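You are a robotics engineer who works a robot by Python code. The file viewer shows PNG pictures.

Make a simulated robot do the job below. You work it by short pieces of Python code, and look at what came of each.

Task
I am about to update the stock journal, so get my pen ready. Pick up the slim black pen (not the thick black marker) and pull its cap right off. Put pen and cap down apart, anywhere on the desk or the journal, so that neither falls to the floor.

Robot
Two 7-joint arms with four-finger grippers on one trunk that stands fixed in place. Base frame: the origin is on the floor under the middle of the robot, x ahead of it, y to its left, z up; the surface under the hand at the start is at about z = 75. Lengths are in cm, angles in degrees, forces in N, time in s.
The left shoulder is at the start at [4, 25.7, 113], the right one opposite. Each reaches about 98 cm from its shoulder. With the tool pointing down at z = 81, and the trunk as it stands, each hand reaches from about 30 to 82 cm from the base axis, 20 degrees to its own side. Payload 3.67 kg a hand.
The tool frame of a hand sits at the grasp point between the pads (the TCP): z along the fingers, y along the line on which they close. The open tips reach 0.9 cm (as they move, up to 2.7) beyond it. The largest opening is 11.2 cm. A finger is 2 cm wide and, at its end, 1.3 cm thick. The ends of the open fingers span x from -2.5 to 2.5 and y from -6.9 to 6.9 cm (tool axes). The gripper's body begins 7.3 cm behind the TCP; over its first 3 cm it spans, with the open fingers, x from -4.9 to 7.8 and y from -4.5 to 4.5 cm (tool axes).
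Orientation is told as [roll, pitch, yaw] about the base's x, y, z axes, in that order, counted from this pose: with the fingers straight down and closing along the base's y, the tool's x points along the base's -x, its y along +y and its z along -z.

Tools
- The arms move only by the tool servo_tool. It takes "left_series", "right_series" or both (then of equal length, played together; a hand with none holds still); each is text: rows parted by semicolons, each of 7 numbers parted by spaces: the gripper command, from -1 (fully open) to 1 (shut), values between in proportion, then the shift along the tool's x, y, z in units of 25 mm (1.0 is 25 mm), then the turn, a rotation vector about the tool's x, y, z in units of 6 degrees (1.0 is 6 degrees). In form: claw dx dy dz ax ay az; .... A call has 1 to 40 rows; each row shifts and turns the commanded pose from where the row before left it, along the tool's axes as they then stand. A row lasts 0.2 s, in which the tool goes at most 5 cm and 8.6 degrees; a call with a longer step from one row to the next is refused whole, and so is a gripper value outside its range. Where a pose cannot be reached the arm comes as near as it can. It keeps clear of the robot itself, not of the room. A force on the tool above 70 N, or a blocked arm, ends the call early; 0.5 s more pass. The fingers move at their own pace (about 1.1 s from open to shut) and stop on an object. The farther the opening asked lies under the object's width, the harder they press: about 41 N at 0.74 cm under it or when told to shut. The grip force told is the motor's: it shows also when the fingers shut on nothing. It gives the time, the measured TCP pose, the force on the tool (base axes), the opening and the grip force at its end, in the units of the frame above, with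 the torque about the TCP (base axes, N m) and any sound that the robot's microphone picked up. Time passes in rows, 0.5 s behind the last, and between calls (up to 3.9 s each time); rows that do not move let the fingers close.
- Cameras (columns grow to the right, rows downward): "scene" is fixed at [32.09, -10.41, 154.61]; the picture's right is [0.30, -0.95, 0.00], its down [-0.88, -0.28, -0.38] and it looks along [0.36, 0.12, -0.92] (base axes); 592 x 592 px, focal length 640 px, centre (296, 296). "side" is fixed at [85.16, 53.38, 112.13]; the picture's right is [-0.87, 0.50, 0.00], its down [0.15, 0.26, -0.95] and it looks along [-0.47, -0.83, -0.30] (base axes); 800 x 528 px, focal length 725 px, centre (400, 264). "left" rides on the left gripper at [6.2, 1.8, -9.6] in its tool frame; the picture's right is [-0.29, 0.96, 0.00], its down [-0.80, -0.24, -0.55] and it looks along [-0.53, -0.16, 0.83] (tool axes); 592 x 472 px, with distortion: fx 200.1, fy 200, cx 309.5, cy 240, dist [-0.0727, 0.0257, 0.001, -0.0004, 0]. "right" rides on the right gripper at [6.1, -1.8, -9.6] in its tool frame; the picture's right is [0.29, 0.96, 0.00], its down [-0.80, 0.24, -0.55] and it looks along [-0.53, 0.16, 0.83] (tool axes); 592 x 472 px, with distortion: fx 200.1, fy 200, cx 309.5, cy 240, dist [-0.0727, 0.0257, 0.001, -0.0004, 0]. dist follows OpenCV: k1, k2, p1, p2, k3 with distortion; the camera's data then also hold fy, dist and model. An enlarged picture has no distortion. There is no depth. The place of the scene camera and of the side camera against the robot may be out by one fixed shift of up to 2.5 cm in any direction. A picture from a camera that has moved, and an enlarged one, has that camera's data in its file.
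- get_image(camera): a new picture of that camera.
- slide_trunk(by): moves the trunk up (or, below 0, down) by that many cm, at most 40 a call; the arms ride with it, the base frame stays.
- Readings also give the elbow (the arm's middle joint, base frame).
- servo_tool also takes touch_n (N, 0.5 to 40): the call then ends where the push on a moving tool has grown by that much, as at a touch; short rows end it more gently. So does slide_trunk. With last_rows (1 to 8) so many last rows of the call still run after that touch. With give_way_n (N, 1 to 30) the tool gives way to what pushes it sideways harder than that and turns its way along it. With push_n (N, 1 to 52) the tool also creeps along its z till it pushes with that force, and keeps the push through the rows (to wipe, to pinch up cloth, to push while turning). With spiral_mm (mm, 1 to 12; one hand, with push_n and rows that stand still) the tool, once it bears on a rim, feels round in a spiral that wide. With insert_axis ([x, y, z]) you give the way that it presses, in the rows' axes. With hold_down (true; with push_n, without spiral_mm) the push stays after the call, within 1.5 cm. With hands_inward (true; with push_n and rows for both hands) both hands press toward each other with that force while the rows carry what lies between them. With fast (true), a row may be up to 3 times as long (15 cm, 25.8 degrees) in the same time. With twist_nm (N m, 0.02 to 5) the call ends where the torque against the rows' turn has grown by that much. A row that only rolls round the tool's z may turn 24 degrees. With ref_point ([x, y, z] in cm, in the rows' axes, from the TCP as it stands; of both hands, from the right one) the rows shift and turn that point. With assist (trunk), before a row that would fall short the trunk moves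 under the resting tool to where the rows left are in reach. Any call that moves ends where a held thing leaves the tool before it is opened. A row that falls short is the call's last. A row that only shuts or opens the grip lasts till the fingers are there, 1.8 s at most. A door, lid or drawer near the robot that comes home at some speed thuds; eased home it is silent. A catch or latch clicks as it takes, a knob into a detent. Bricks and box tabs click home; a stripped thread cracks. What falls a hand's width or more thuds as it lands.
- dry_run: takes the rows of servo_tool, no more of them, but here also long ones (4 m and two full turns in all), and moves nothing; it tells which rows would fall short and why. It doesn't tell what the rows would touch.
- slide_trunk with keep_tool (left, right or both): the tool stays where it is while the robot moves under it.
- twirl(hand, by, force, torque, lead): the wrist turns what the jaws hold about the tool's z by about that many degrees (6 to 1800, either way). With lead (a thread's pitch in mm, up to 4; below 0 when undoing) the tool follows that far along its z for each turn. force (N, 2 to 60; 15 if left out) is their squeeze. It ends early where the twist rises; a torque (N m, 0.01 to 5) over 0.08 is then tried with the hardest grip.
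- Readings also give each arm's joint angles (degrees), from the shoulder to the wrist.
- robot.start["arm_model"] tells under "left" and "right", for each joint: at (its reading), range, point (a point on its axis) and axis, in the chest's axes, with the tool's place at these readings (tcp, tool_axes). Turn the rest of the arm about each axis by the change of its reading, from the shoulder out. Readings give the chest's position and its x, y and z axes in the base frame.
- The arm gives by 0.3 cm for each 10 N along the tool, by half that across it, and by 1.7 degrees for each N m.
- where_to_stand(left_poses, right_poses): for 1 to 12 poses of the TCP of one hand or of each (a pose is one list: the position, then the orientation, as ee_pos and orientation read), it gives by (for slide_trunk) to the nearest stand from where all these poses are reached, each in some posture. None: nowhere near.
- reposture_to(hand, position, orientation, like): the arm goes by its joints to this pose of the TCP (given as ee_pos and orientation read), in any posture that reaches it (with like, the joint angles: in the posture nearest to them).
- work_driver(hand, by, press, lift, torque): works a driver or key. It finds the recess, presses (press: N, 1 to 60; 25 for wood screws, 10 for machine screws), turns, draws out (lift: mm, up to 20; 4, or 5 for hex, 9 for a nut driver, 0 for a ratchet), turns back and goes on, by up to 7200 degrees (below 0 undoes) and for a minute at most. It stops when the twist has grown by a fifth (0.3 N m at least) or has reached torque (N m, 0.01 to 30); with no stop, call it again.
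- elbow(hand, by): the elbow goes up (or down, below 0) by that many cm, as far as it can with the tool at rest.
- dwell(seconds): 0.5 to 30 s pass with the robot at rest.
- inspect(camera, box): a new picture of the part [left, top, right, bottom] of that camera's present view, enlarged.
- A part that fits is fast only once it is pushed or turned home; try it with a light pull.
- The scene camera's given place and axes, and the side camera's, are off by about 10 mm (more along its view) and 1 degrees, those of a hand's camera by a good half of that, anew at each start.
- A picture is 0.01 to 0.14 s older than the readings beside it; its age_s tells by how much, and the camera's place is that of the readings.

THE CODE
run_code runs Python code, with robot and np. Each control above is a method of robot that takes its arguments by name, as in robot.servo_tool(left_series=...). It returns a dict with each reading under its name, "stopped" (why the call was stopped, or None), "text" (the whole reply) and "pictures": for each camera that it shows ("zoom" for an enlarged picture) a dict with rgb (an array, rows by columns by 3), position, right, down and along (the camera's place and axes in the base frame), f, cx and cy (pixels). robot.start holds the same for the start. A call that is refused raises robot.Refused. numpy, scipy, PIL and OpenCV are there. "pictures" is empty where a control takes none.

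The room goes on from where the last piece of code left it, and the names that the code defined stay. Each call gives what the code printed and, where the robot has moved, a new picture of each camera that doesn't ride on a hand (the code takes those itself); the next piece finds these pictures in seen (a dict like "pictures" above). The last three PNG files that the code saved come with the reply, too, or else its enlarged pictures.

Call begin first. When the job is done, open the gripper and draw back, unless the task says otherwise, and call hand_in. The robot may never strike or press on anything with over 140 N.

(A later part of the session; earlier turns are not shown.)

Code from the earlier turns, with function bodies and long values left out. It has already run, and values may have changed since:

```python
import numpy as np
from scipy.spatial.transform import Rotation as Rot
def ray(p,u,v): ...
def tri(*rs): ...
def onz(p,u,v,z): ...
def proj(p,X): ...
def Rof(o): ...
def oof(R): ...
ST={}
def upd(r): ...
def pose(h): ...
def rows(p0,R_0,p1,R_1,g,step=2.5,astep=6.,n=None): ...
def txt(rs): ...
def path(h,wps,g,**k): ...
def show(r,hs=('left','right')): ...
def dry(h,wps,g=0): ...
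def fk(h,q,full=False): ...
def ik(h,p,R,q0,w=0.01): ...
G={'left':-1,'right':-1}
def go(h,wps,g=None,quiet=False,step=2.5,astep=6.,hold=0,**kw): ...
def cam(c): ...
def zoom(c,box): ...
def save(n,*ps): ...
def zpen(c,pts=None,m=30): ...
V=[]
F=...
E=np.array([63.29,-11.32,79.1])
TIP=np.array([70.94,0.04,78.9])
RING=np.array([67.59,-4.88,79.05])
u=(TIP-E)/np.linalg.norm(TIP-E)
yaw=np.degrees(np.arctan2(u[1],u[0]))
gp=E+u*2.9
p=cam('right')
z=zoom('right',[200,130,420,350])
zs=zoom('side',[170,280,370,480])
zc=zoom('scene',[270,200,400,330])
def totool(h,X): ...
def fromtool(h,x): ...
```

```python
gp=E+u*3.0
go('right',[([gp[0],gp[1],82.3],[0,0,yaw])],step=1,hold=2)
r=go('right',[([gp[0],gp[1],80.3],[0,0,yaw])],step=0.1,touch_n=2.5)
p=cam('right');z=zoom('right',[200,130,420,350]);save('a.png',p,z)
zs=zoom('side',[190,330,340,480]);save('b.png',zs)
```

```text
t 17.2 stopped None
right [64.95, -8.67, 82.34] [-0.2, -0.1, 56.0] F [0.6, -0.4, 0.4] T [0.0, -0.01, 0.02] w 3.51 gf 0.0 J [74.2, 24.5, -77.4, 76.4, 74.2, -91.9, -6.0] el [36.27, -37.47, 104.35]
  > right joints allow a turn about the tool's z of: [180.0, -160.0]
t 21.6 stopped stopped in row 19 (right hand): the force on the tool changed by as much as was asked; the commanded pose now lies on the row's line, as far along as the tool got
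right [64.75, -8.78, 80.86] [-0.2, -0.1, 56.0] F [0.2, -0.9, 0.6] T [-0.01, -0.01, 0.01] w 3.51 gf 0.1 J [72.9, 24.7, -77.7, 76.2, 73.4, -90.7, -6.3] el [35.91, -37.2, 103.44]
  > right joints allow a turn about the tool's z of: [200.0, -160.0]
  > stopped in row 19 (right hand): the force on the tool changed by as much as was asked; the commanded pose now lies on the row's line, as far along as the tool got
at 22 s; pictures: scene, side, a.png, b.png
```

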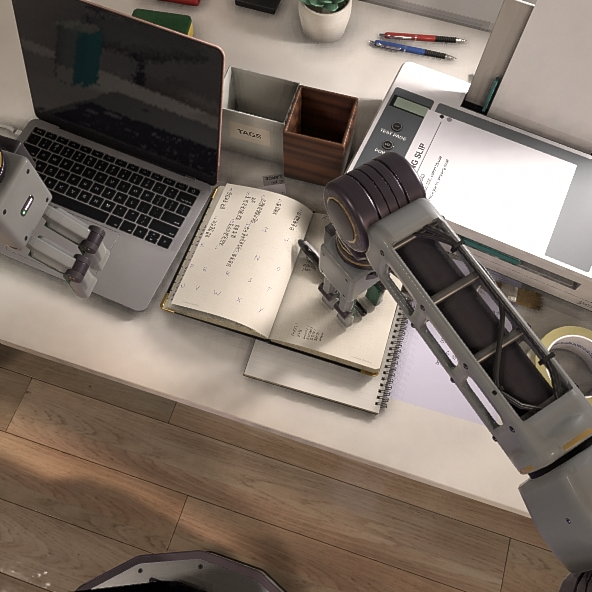

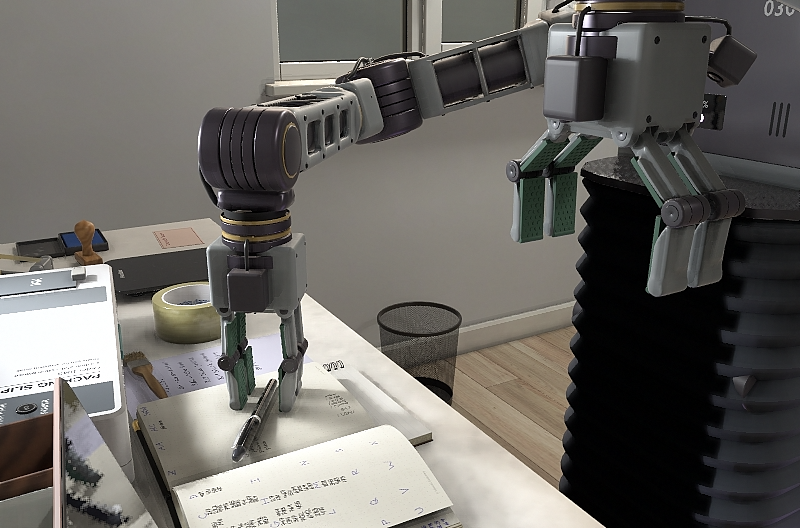

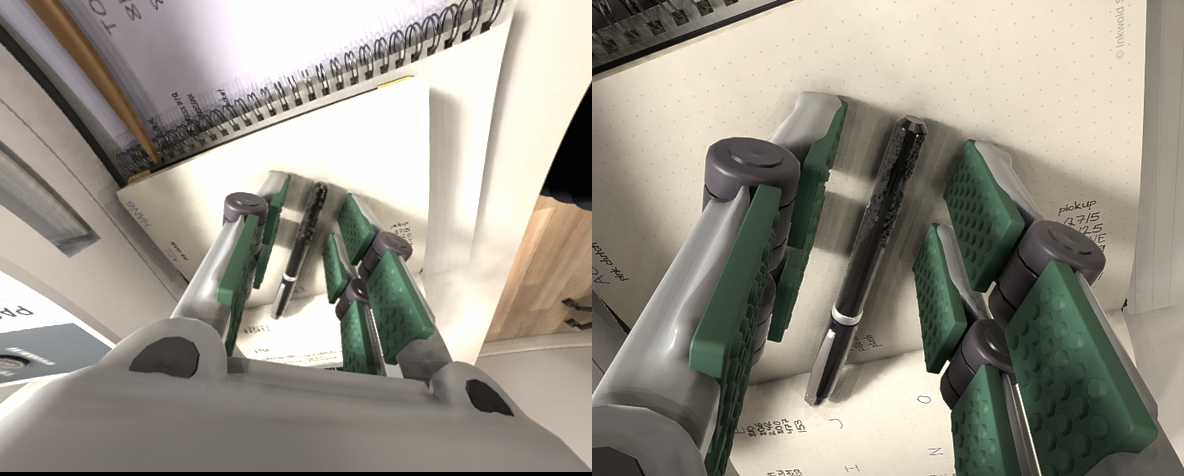

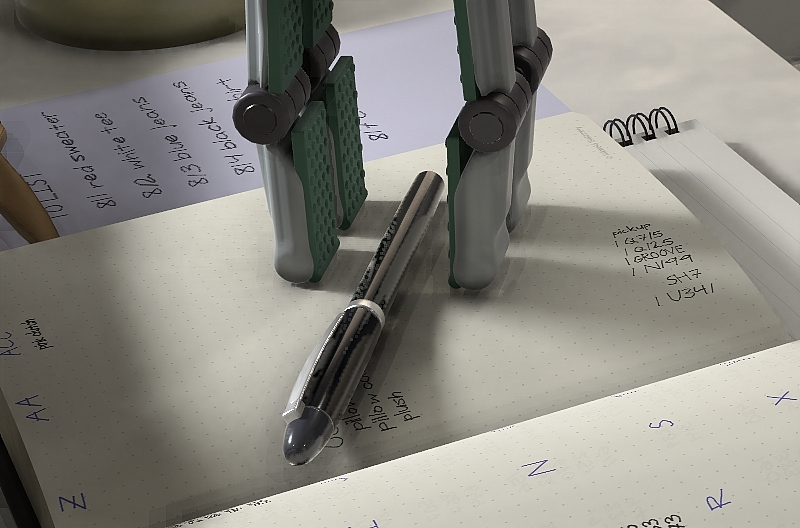

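```python
for k,obs in [('end',(318,121)),('ring',(254,317)),('tip',(221,403))]:
    print(k,totool('right',onz(z,*obs,78.8)))
rs=[[0.375,0,0,-0.05,0,0,0]]+[[g,0,0,0,0,0,0] for g in (0.45,0.55,0.65,0.72,0.78,0.84,0.9,1,1,1)]
G['right']=1
r=upd(robot.servo_tool(right_series=txt(rs)));show(r,('right',))
p=cam('right');z=zoom('right',[200,130,420,350]);save('a.png',p,z)
zs=zoom('side',[190,330,340,480]);save('b.png',zs)
```

```text
end [ 2.81 -0.22  2.06]
ring [-5.11 -0.14  2.07]
tip [-10.77  -0.3    2.08]
t 24.6 stopped None
right [64.8, -8.8, 80.94] [0.1, -0.1, 56.0] F [-1.2, -0.5, 0.1] T [-0.01, 0.03, -0.01] w 1.05 gf 41.2 J [72.9, 24.5, -77.5, 75.9, 73.6, -90.9, -6.5] el [35.92, -36.98, 103.72]
  > right joints allow a turn about the tool's z of: [200.0, -160.0]
at 25 s; pictures: scene, side, a.png, b.png
```

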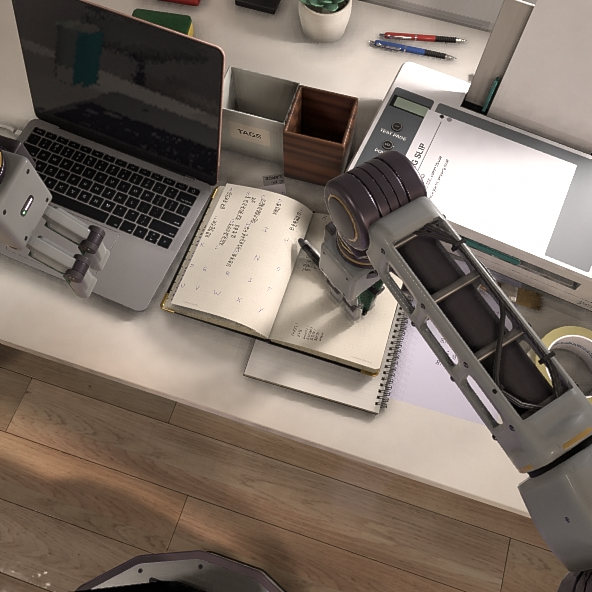

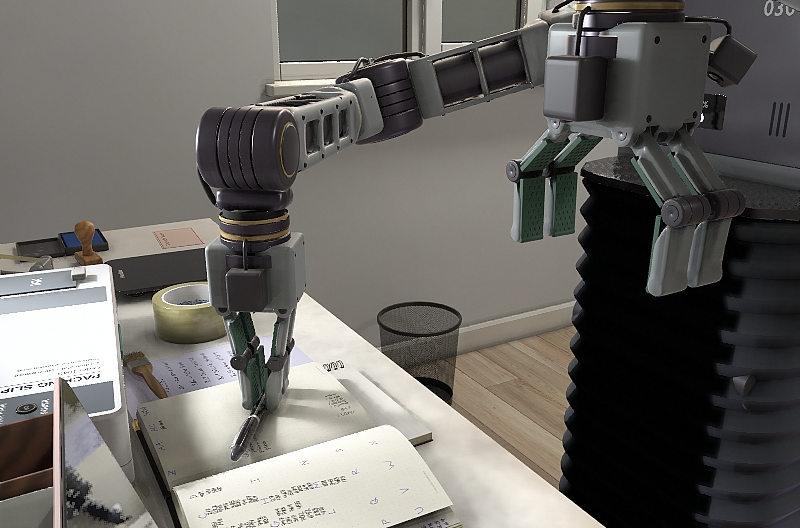

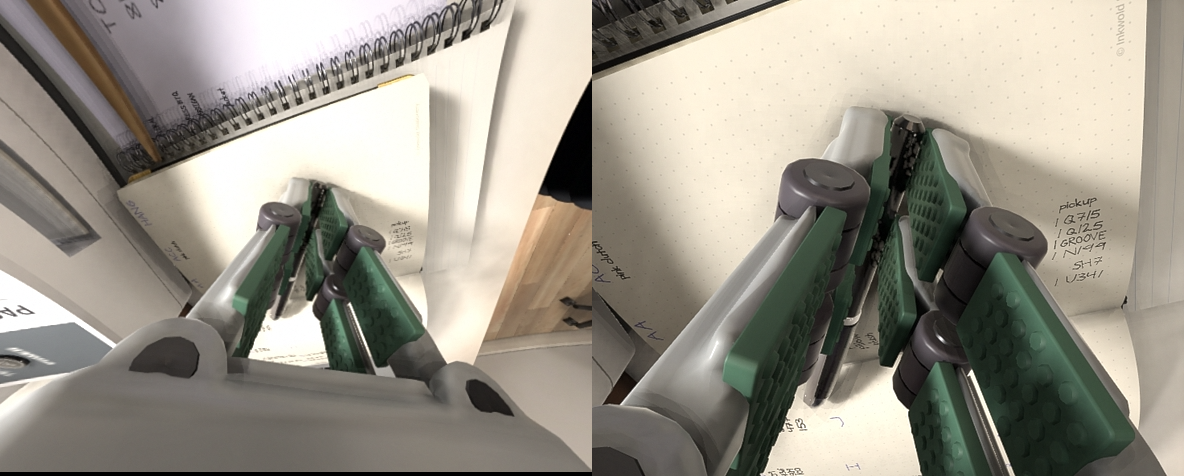

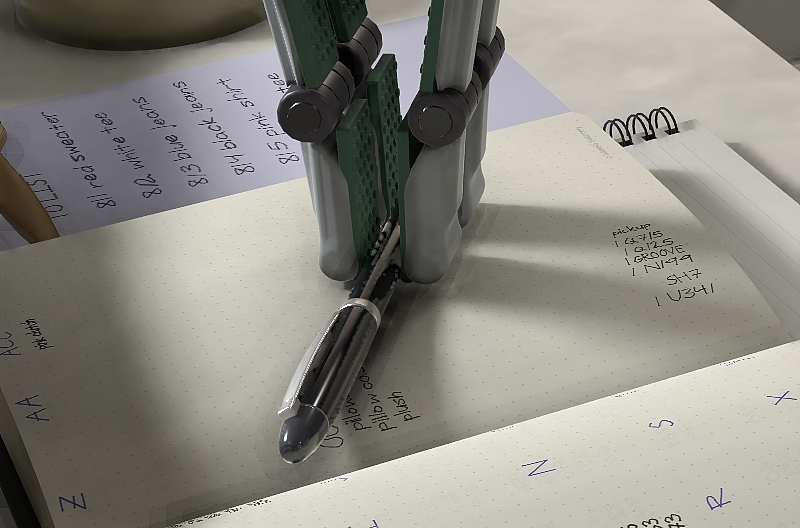

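```python
go('right',[([64.8,-8.8,84],[0,0,56])],step=0.6,quiet=True)
go('right',[([63,-8,92],[0,0,56])],step=1.5,hold=1)
def Ry(a): return Rot.from_euler('y',a,degrees=True).as_matrix()
def Rx(a): return Rot.from_euler('x',a,degrees=True).as_matrix()
def Rz(a): return Rot.from_euler('z',a,degrees=True).as_matrix()
RR=Ry(-55)@Rof([0,0,90]);RL=Rof([0,0,-90])
dry('right',[([61,-6,90],RR)],1)
dry('left',[([62.7,12,100],RL),([62.7,2,96],RL),([62.7,2,90.5],RL)],0.3)
print(ik('right',np.array([61,-6,90]),RR,np.array(ST['right_joint angles'])))
print(ik('left',np.array([62.7,2,90.5]),RL,np.array(ST['left_joint angles'])))
zs=zoom('side',[170,180,370,380]);save('b.png',zs)
```

```text
t 27.9 stopped None
right [63.14, -8.05, 91.79] [-0.3, 0.2, 56.1] F [0.0, -0.3, 0.3] T [-0.04, 0.04, 0.01] w 1.05 gf 40.8 J [79.0, 25.4, -73.0, 81.8, 77.8, -100.5, -2.3] el [36.88, -37.74, 107.87]
  > right joints allow a turn about the tool's z of: [180.0, -170.0]
every row is in reach
every row is in reach
(array([ 77.29,  38.03, -92.22, 117.38,  21.29, -79.4 ,  -2.18]), np.float64(0.019061180491244622))
(array([  76.35,   16.38,  -70.96,   75.82,   73.24, -101.  ,  -34.36]), np.float64(0.0274718024328493))
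at 28 s; pictures: scene, side, b.png
```

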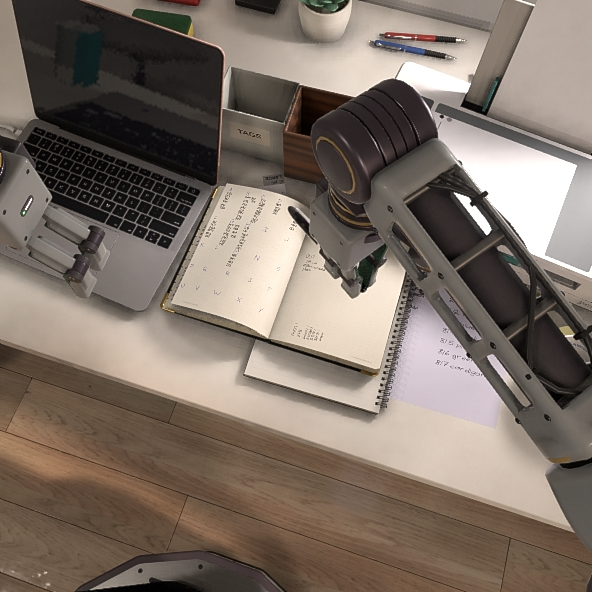

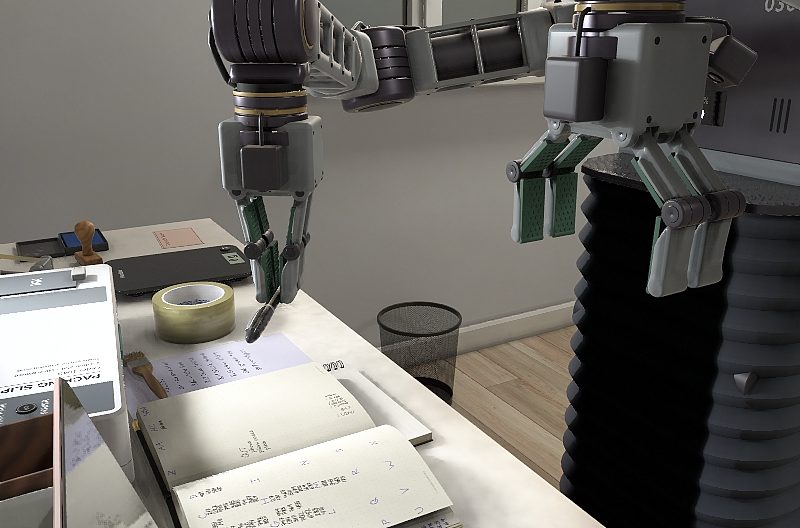

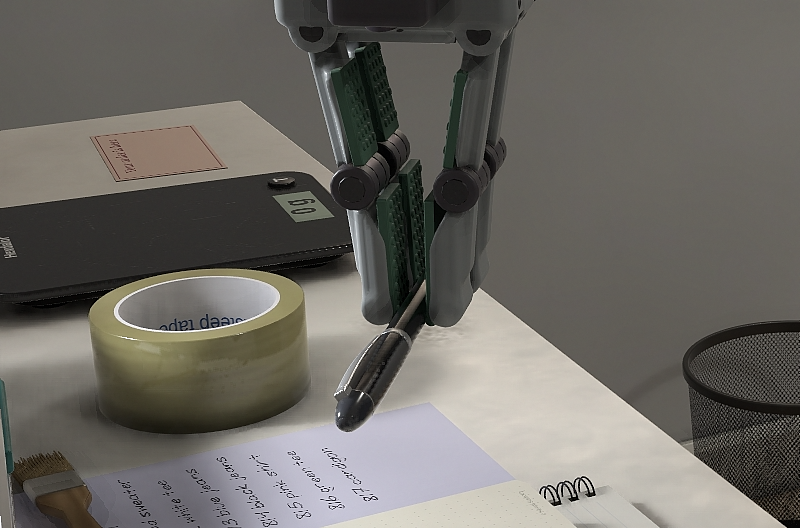

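```python
go('right',[([62,-7,88],RR)],step=1.5,astep=5,hold=2)
go('left',[([60,17,99],Rof([0,0,-45])),([63.7,10,96],RL)],g=0.2,step=1.5,astep=5,hold=2)
PT=[np.array([2.8,0,2.1]),np.array([-5.1,0,2.1]),np.array([-10.8,0,2.15])]
PEN=[fromtool('right',x) for x in PT];print(PEN)
p,z=zpen('left');L0=(p,z);save('a.png',p,z)
p,zs=zpen('side',m=40);save('b.png',zs)
p,zc=zpen('scene');save('c.png',zc)
```

```text
t 31.0 stopped None
right [61.77, -7.21, 88.06] [-55.2, -0.1, 90.1] F [0.2, 1.0, 0.4] T [0.01, -0.03, -0.01] w 1.05 gf 40.6 J [76.3, 39.3, -93.5, 116.9, 19.2, -77.2, -1.4] el [32.33, -45.31, 106.01]
  > right joints allow a turn about the tool's z of: [230.0, -210.0]
t 36.1 stopped None
left [63.75, 9.87, 96.31] [0.0, 0.1, -89.7] F [-0.6, -0.7, 0.2] T [0.03, 0.02, 0.0] w 4.51 gf 0.0 J [86.1, 27.5, -76.9, 81.0, 84.3, -100.5, -37.3] el [36.52, 39.09, 111.8]
  > left joints allow a turn about the tool's z of: [130.0, -210.0]
[array([ 63.5 , -10.03,  86.85]), array([63.48, -2.13, 86.87]), array([63.51,  3.57, 86.85])]
at 36 s; pictures: scene, side, a.png, b.png, c.png
```

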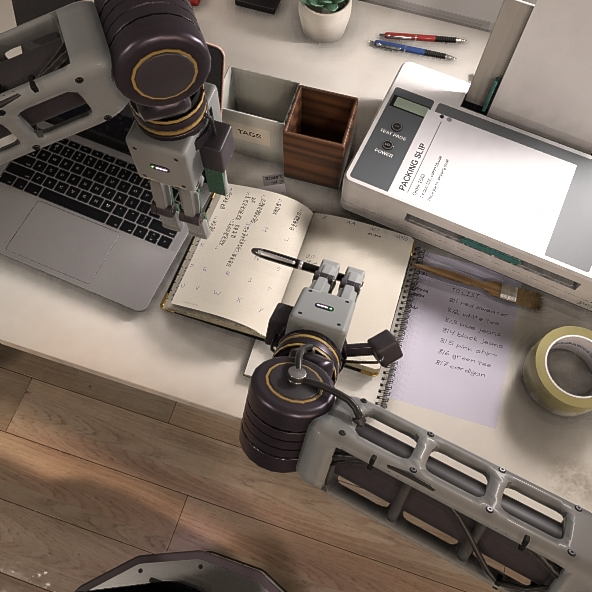

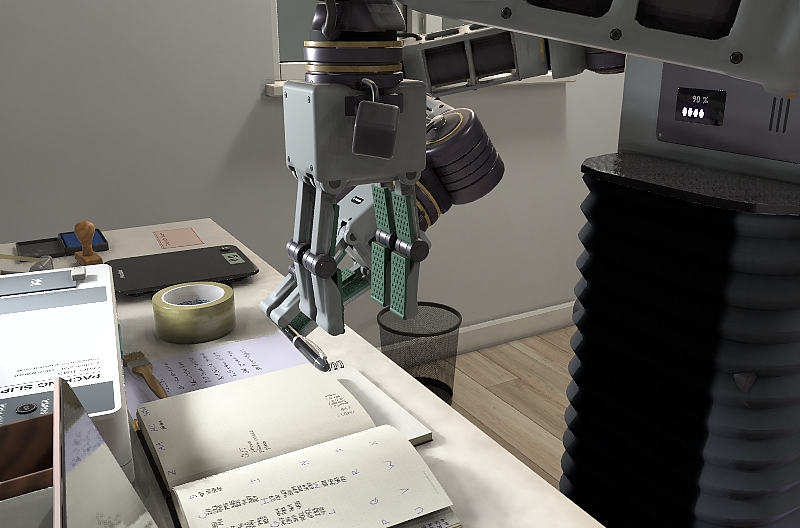

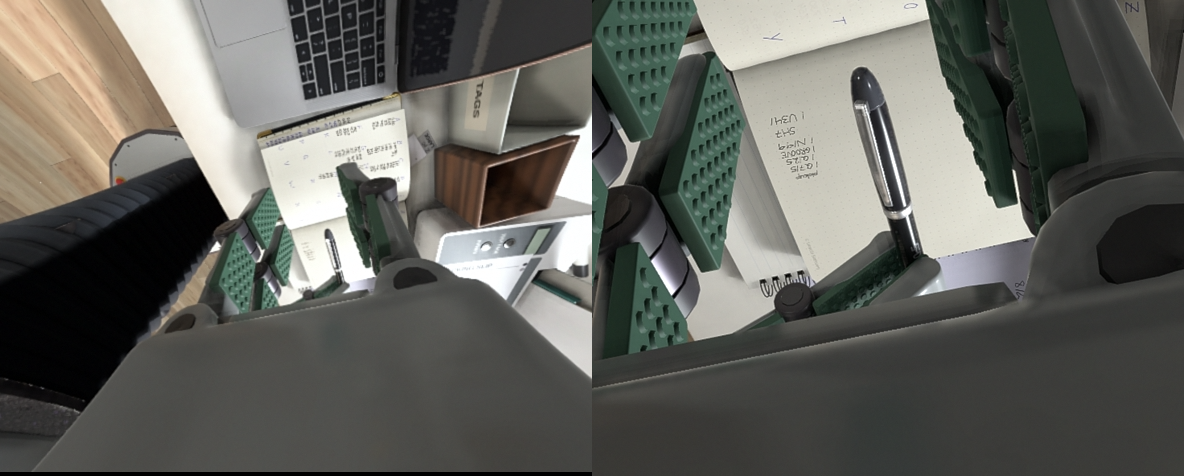

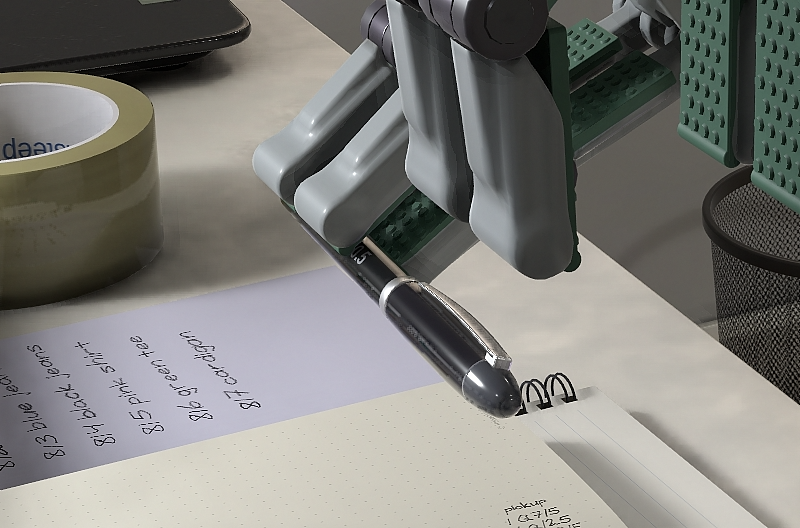

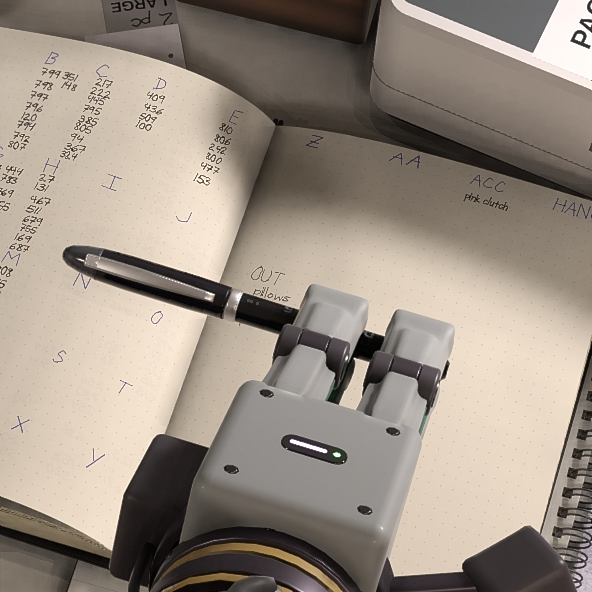

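```python
go('left',[([63.5,5,93.5],RL)],step=1.0,hold=1,quiet=True)
go('left',[([63.5,0.8,92.5],RL)],step=0.8,hold=2)
p,z=zpen('left',m=45);L1=(p,z);save('a.png',p,z)
p,zs=zpen('side',m=60);save('b.png',zs)
for X in PEN: print(proj(L0[1],X),proj(z,X))
```

```text
t 39.4 stopped None
left [63.5, 0.8, 92.65] [0.2, -0.3, -90.2] F [0.2, 0.1, -0.1] T [0.03, 0.0, -0.02] w 4.51 gf 0.1 J [84.3, 16.4, -79.0, 74.5, 81.9, -97.0, -33.3] el [38.66, 32.63, 110.58]
  > left joints allow a turn about the tool's z of: [130.0, -210.0]
[334.2  364.64] [338.96 372.81]
[293.65 234.51] [297.07 246.18]
[256.31 110.14] [253.32 109.78]
at 39 s; pictures: scene, side, a.png, b.png
```

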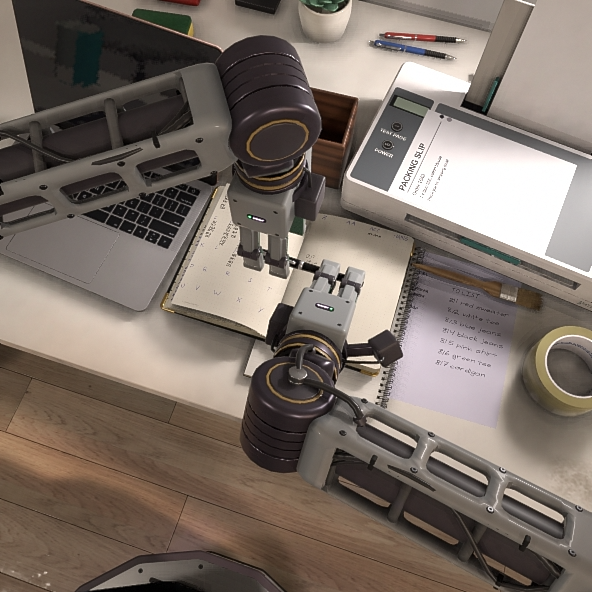

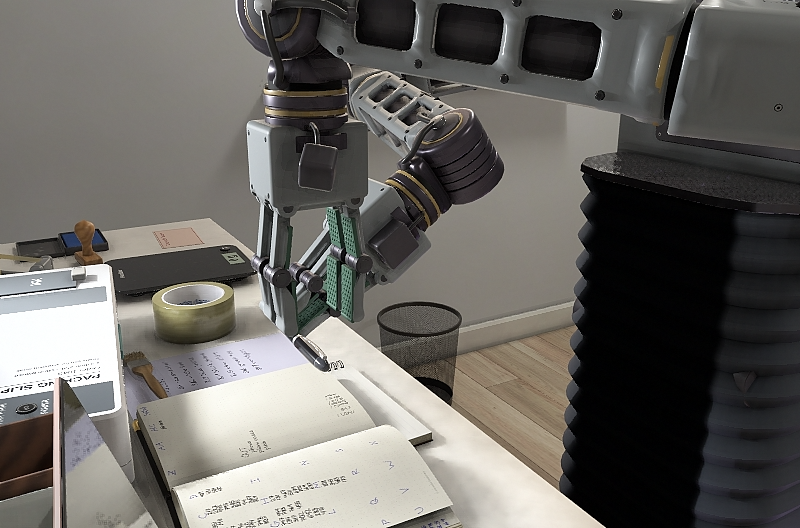

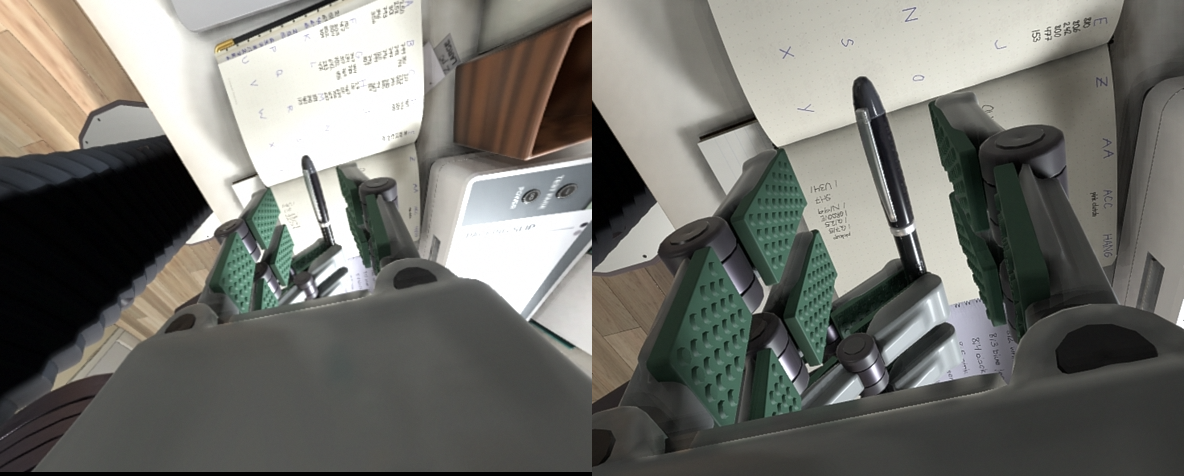

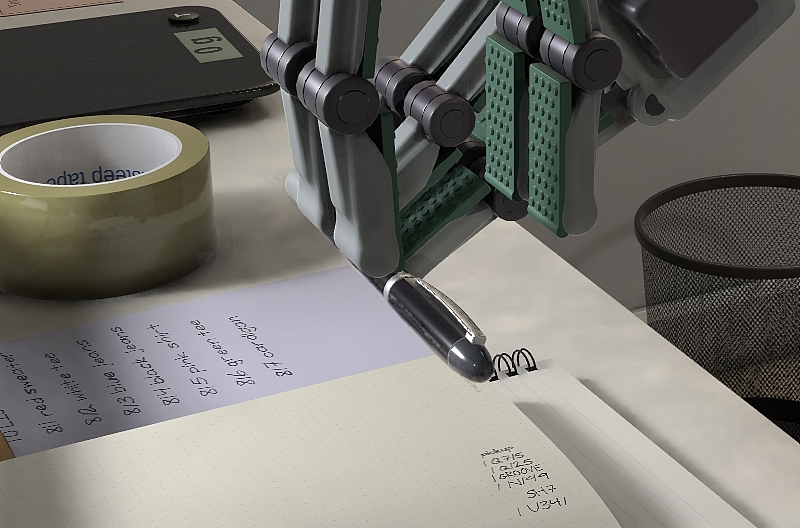

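```python
z=L1[1]
tipL=tri(ray(L0[1],268,70),ray(z,269,79));ringL=tri(ray(L0[1],307,214),ray(z,310,232))
print(tipL,ringL,totool('left',tipL[0]),totool('left',ringL[0]))
for t,obs in [((2.5,-2.25,2.55),(192,149)),((2.5,2.25,2.55),(337,101)),((-0.5,-2.25,2.55),(226,231)),((-2.5,-2.25,2.55),(243,276))]:
    X=fromtool('left',t);print(t,proj(z,X),obs,totool('left',onz(z,*obs,X[2])))
# scene + side triangulation of the tip against the first triangulation (fixed-camera offset)
print(tri(ray(zc,64,256),ray(zs,482,370)))
```

```text
(array([64.18,  4.1 , 85.45]), [0.04, 0.04]) (array([64.08, -2.21, 85.86]), [0.0, 0.0]) [3.34 0.65 7.18] [-2.97  0.57  6.8 ]
(2.5, -2.25, 2.55) [178.76 170.93] (192, 149) [ 3.   -1.62  2.55]
(2.5, 2.25, 2.55) [329.02 126.31] (337, 101) [3.09 2.61 2.55]
(-0.5, -2.25, 2.55) [216.01 254.08] (226, 231) [ 0.22 -1.63  2.55]
(-2.5, -2.25, 2.55) [236.59 300.  ] (243, 276) [-1.58 -1.69  2.55]
(array([63.49,  4.65, 86.27]), [0.64, 0.64])
at 39 s; pictures: none, as the robot has not moved
```

```python
go('left',[([63.55,0.8,88.7],RL)],step=0.4,hold=2,touch_n=4)
p,z=zpen('left',m=45);L2=(p,z);save('a.png',p,z)
p,zs=zpen('side',m=50);save('b.png',zs)
p,zc=zpen('scene');save('c.png',zc)
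for X in PEN: print(proj(z,X),totool('left',X))
```

```text
t 42.0 stopped None
left [63.65, 0.62, 88.53] [0.0, -0.2, -89.8] F [0.7, -0.3, -0.3] T [0.02, -0.02, 0.03] w 4.51 gf 0.0 J [81.6, 16.1, -81.1, 73.6, 80.3, -93.6, -33.2] el [38.63, 32.29, 108.74]
  > left joints allow a turn about the tool's z of: [130.0, -210.0]
[344.24 377.6 ] [-10.65  -0.19   1.71]
[299.23 250.8 ] [-2.75 -0.18  1.67]
[247.39  99.99] [ 2.95 -0.13  1.67]
at 42 s; pictures: scene, side, a.png, b.png, c.png
```

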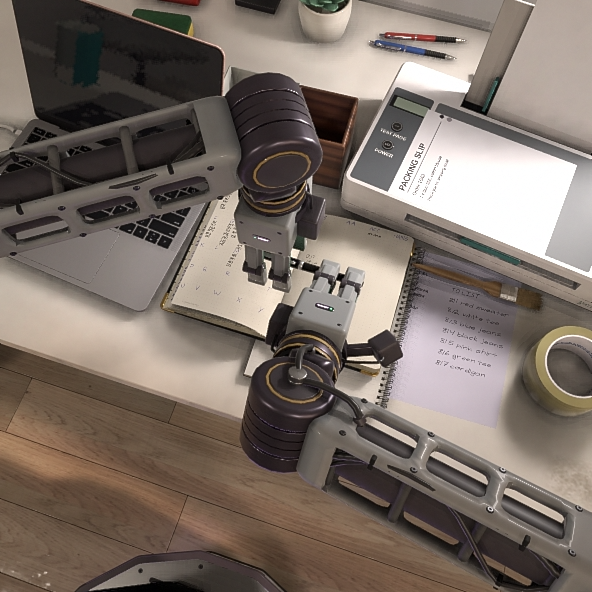

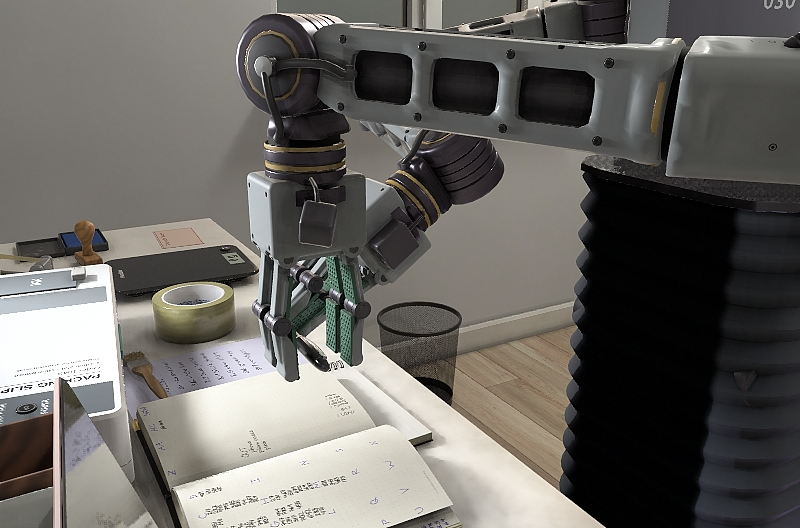

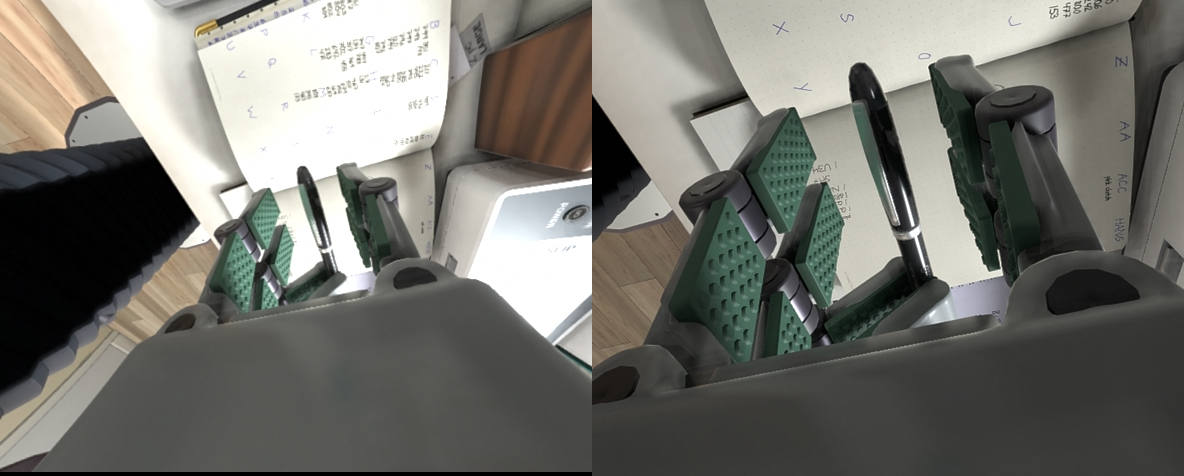

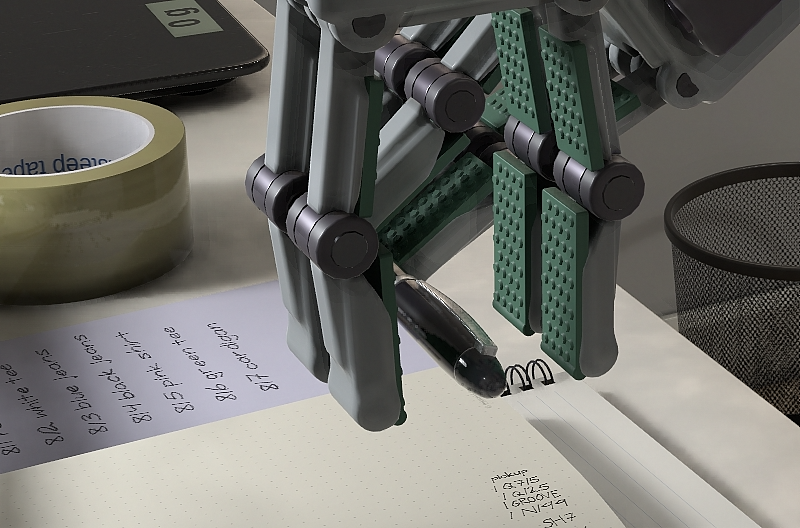

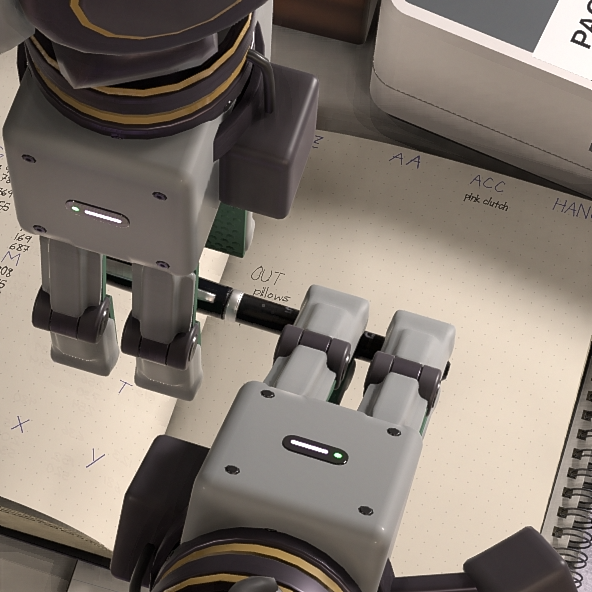

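```python
z=L2[1]
cA=tri(ray(z,200,108),ray(zs,583,378));cB=tri(ray(z,337,66),ray(zs,404,424));tp=tri(ray(z,266,65),ray(zs,492,388))
print(cA,cB,tp)
A,B,T=[totool('left',x[0]) for x in (cA,cB,tp)]
print(A,B,T,T-(A+B)/2+np.array([2.45,0,2.55]))
off=(A+B)/2-np.array([2.45,0,2.55])
print('ring',totool('left',onz(z,313,233,tp[0][2]))-off)
```

```text
(array([61.48,  3.46, 85.54]), [0.28, 0.28]) (array([66.11,  3.45, 85.51]), [0.13, 0.13]) (array([64.14,  4.26, 86.31]), [0.13, 0.13])
[ 2.86 -2.16  2.98] [2.83 2.47 3.01] [3.64 0.5  2.21] [3.25 0.35 1.77]
ring [-2.93  0.27  1.79]
at 42 s; pictures: none, as the robot has not moved
```

```python
rs=[[0.2,0.06,0.09,0,0,0,0]]+[[g,0,0,0,0,0,0] for g in (0.3,0.4,0.5,0.6,0.64,0.64,0.64)]
G['left']=0.64
r=upd(robot.servo_tool(left_series=txt(rs)));show(r)
p,z=zpen('left',m=20);save('a.png',p,z)
p,zs=zpen('side',m=30);save('b.png',zs)
```

```text
t 44.3 stopped None
left [63.86, 0.85, 88.65] [-0.4, -0.1, -89.8] F [0.9, 0.8, -0.1] T [0.0, 0.03, 0.0] w 1.95 gf 0.0 J [81.7, 15.8, -81.0, 72.8, 80.4, -94.0, -33.8] el [38.39, 32.26, 108.88]
right [61.68, -7.2, 88.11] [-55.1, -0.2, 90.1] F [0.0, 0.0, -0.1] T [-0.02, 0.0, -0.04] w 1.05 gf 41.1 J [76.7, 39.2, -94.2, 116.9, 19.2, -77.1, -0.8] el [32.42, -45.39, 106.59]
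  > left joints allow a turn about the tool's z of: [130.0, -210.0]
at 44 s; pictures: scene, side, a.png, b.png
```

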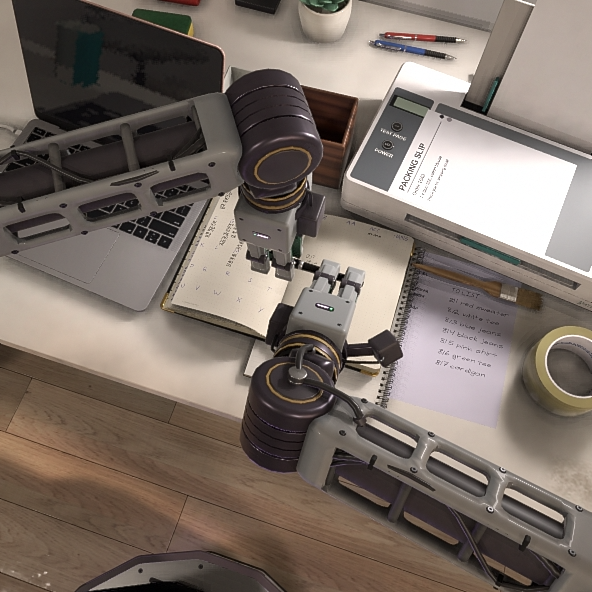

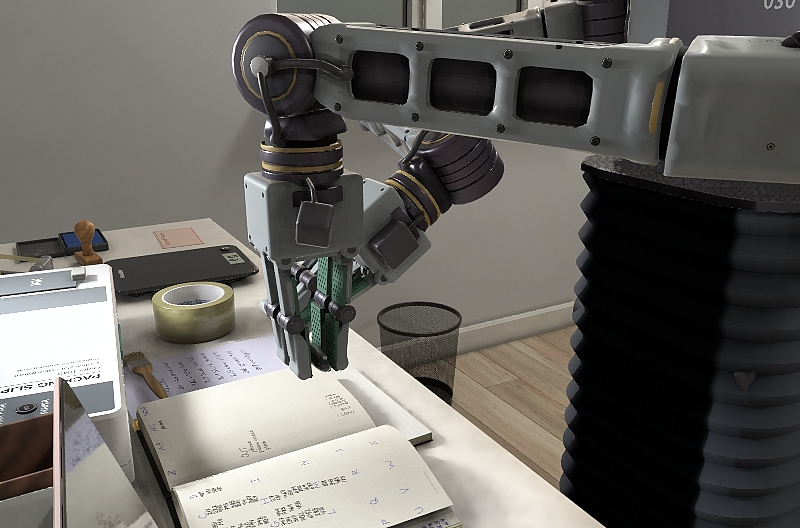

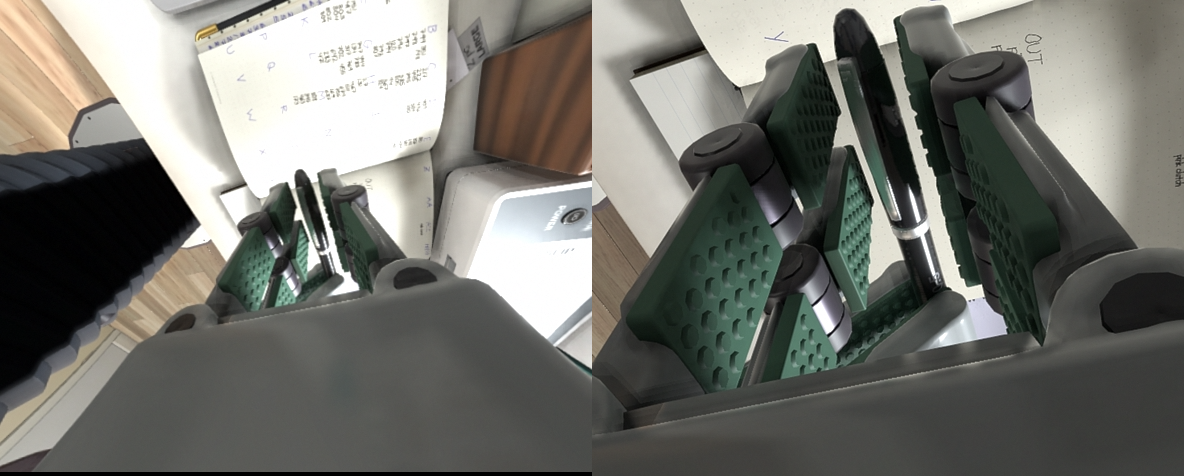

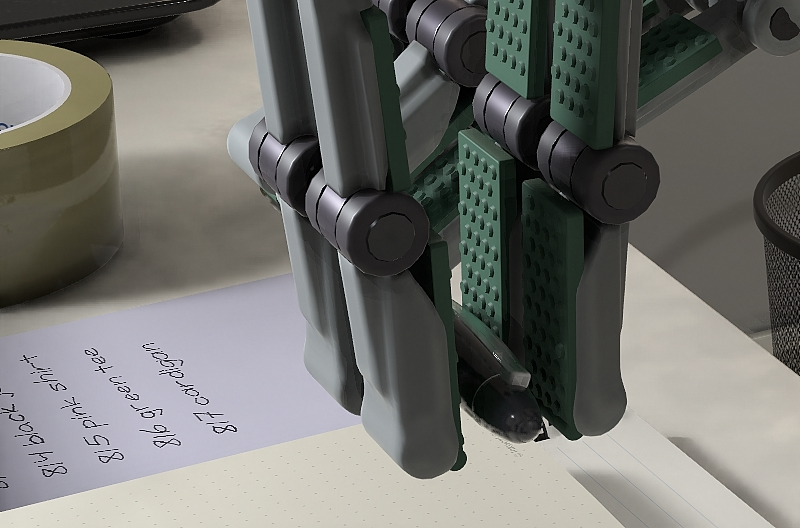

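```python
rs=[[0.64,0,0,0.06,0,0,0],[0.64,0,0,0,0,0,0]]+[[g,0,0,0,0,0,0] for g in (0.72,0.78,0.84,0.9,1,1,1,1)]
G['left']=1
r=upd(robot.servo_tool(left_series=txt(rs)));show(r)
p,z=zpen('left',m=20);save('a.png',p,z)
p,zs=zpen('side',m=30);save('b.png',zs)
p,zc=zpen('scene',m=10);save('c.png',zc)
```

```text
t 47.2 stopped None
left [63.78, 0.86, 88.46] [-0.2, 0.2, -90.2] F [-0.3, 0.4, 0.2] T [-0.04, -0.02, -0.06] w 1.2 gf 25.1 J [81.6, 15.9, -81.1, 73.1, 80.2, -93.9, -33.9] el [38.39, 32.26, 108.88]
right [61.67, -7.19, 88.1] [-54.9, -0.1, 90.3] F [-0.7, -0.4, 0.6] T [-0.03, -0.03, 0.15] w 1.05 gf 40.9 J [76.7, 39.3, -94.3, 116.9, 19.1, -76.9, -0.9] el [32.42, -45.39, 106.59]
  > left joints allow a turn about the tool's z of: [130.0, -210.0]
at 47 s; pictures: scene, side, a.png, b.png, c.png
```

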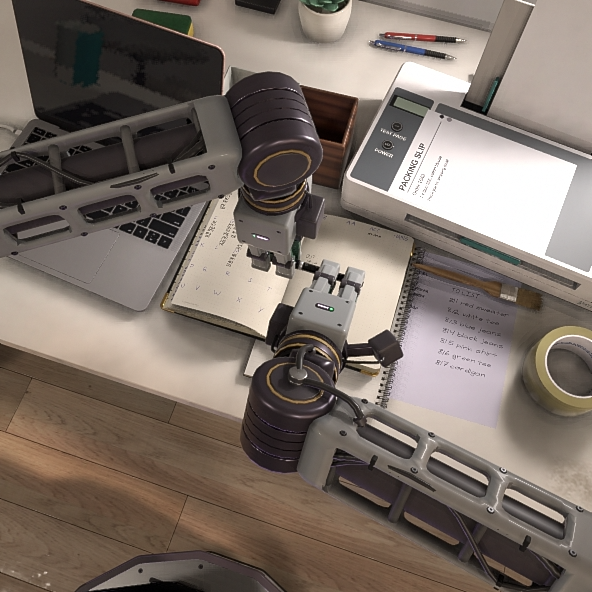

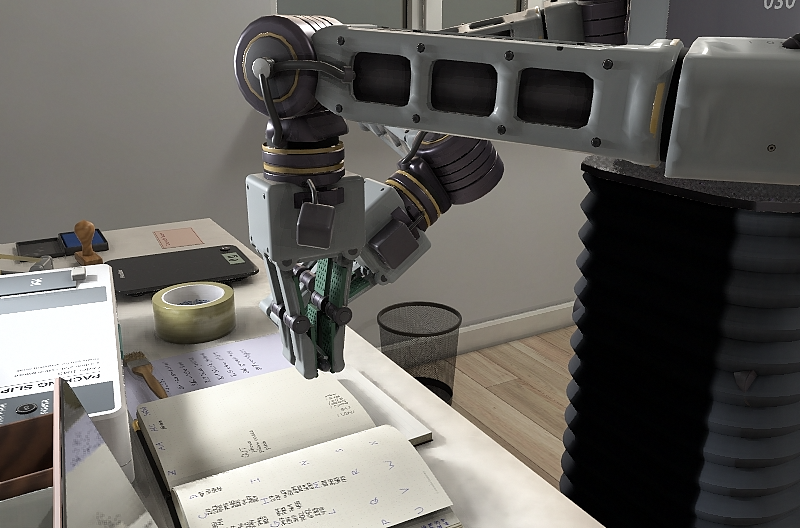

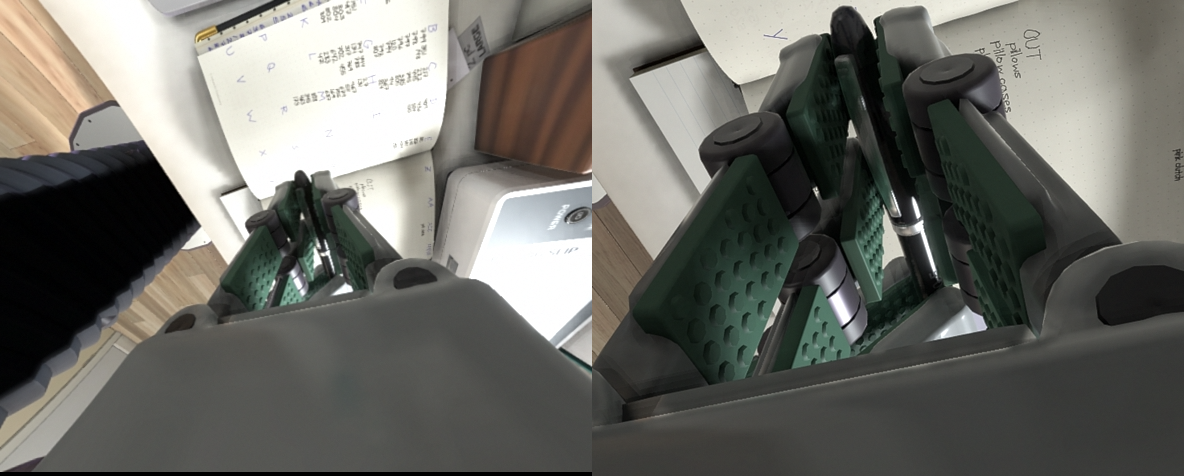

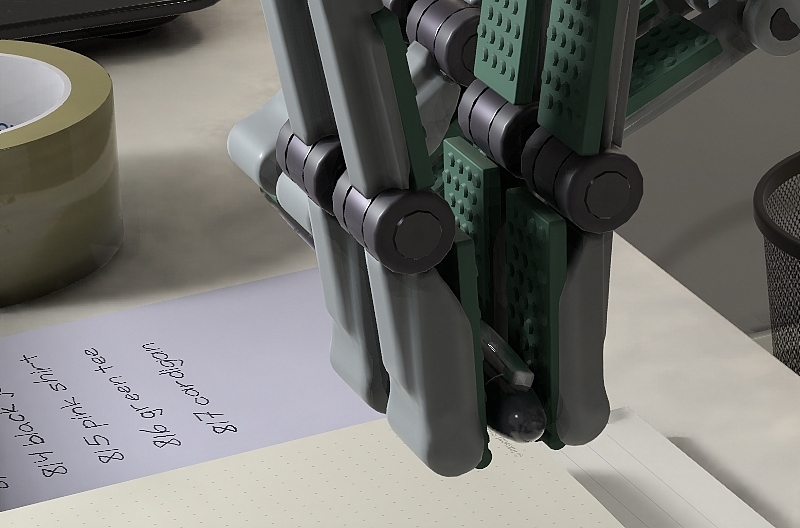

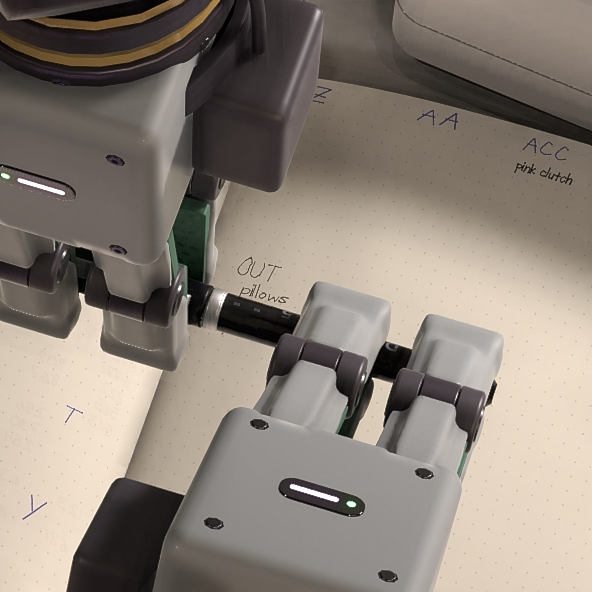

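```python
r=upd(robot.dwell(seconds=1));show(r)
for i in range(4):
    r=upd(robot.servo_tool(left_series=txt([[1,0.05,0,0,0,0,0]]*2+[[1,0,0,0,0,0,0]]*2)));show(r)
    if r['stopped'] or np.linalg.norm(r['left_ft_force'])>25: break
p,z=zpen('left',m=20);save('a.png',p,z)
p,zc=zpen('scene',m=10);save('c.png',zc)
```

```text
t 48.2 stopped None
left [63.78, 0.86, 88.46] [-0.2, 0.2, -90.2] F [0.6, -0.8, 0.0] T [-0.07, 0.02, -0.06] w 1.2 gf 25.4 J [81.6, 16.0, -81.1, 73.1, 80.2, -93.9, -33.9] el [38.39, 32.26, 108.88]
right [61.67, -7.19, 88.1] [-54.9, -0.2, 90.3] F [0.1, 1.1, -0.7] T [-0.02, 0.02, 0.09] w 1.05 gf 40.8 J [76.7, 39.3, -94.3, 116.9, 19.1, -76.9, -0.9] el [32.42, -45.39, 106.59]
t 49.1 stopped None
left [63.78, 0.93, 88.48] [-0.2, 0.1, -90.2] F [0.5, -2.4, -0.5] T [-0.05, 0.0, -0.09] w 1.2 gf 25.5 J [81.6, 16.2, -81.0, 73.3, 80.2, -93.9, -34.0] el [38.31, 32.33, 109.09]
right [61.8, -6.98, 88.17] [-55.1, -0.3, 90.3] F [0.5, 2.6, -0.3] T [-0.02, -0.04, 0.1] w 1.05 gf 40.7 J [76.7, 39.2, -94.2, 116.9, 19.1, -76.9, -0.9] el [32.42, -45.39, 106.59]
  > left joints allow a turn about the tool's z of: [130.0, -210.0]
t 50.1 stopped None
left [63.82, 1.27, 88.49] [-0.3, 0.0, -89.7] F [-1.0, -0.3, 0.4] T [0.01, -0.02, -0.01] w 1.2 gf 25.1 J [81.5, 16.7, -80.9, 73.5, 80.2, -94.0, -33.9] el [38.34, 32.86, 108.63]
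right [61.88, -7.18, 88.12] [-55.0, -0.2, 90.0] F [-0.2, 0.7, -0.6] T [-0.01, 0.01, 0.01] w 1.05 gf 41.0 J [76.7, 39.3, -94.2, 116.9, 19.1, -77.1, -0.8] el [32.42, -45.39, 106.59]
  > left joints allow a turn about the tool's z of: [130.0, -210.0]
  > heard: pop
t 51.0 stopped None
left [63.72, 1.62, 88.53] [-0.3, 0.0, -89.8] F [-0.3, -0.2, -0.2] T [0.02, -0.01, 0.0] w 1.2 gf 25.1 J [81.4, 17.1, -80.8, 73.8, 80.2, -93.9, -34.0] el [38.01, 32.96, 108.73]
right [61.87, -7.16, 88.1] [-55.0, -0.2, 90.0] F [-0.2, -0.5, 0.2] T [-0.02, -0.02, 0.01] w 1.05 gf 41.0 J [76.7, 39.2, -94.2, 116.9, 19.2, -77.1, -0.8] el [32.42, -45.39, 106.59]
  > left joints allow a turn about the tool's z of: [130.0, -210.0]
t 51.9 stopped None
left [63.6, 1.94, 88.38] [-0.3, 0.0, -89.8] F [0.3, 0.1, -0.6] T [-0.02, -0.01, 0.02] w 1.2 gf 24.8 J [81.3, 17.5, -80.8, 74.4, 80.2, -94.0, -33.9] el [38.18, 33.27, 108.6]
right [61.86, -7.15, 88.11] [-55.0, -0.1, 90.0] F [0.0, -1.1, 0.5] T [-0.02, 0.0, 0.01] w 1.05 gf 40.7 J [76.7, 39.2, -94.3, 116.9, 19.2, -77.1, -0.9] el [32.42, -45.39, 106.59]
  > left joints allow a turn about the tool's z of: [130.0, -210.0]
at 52 s; pictures: scene, side, a.png, c.png
```

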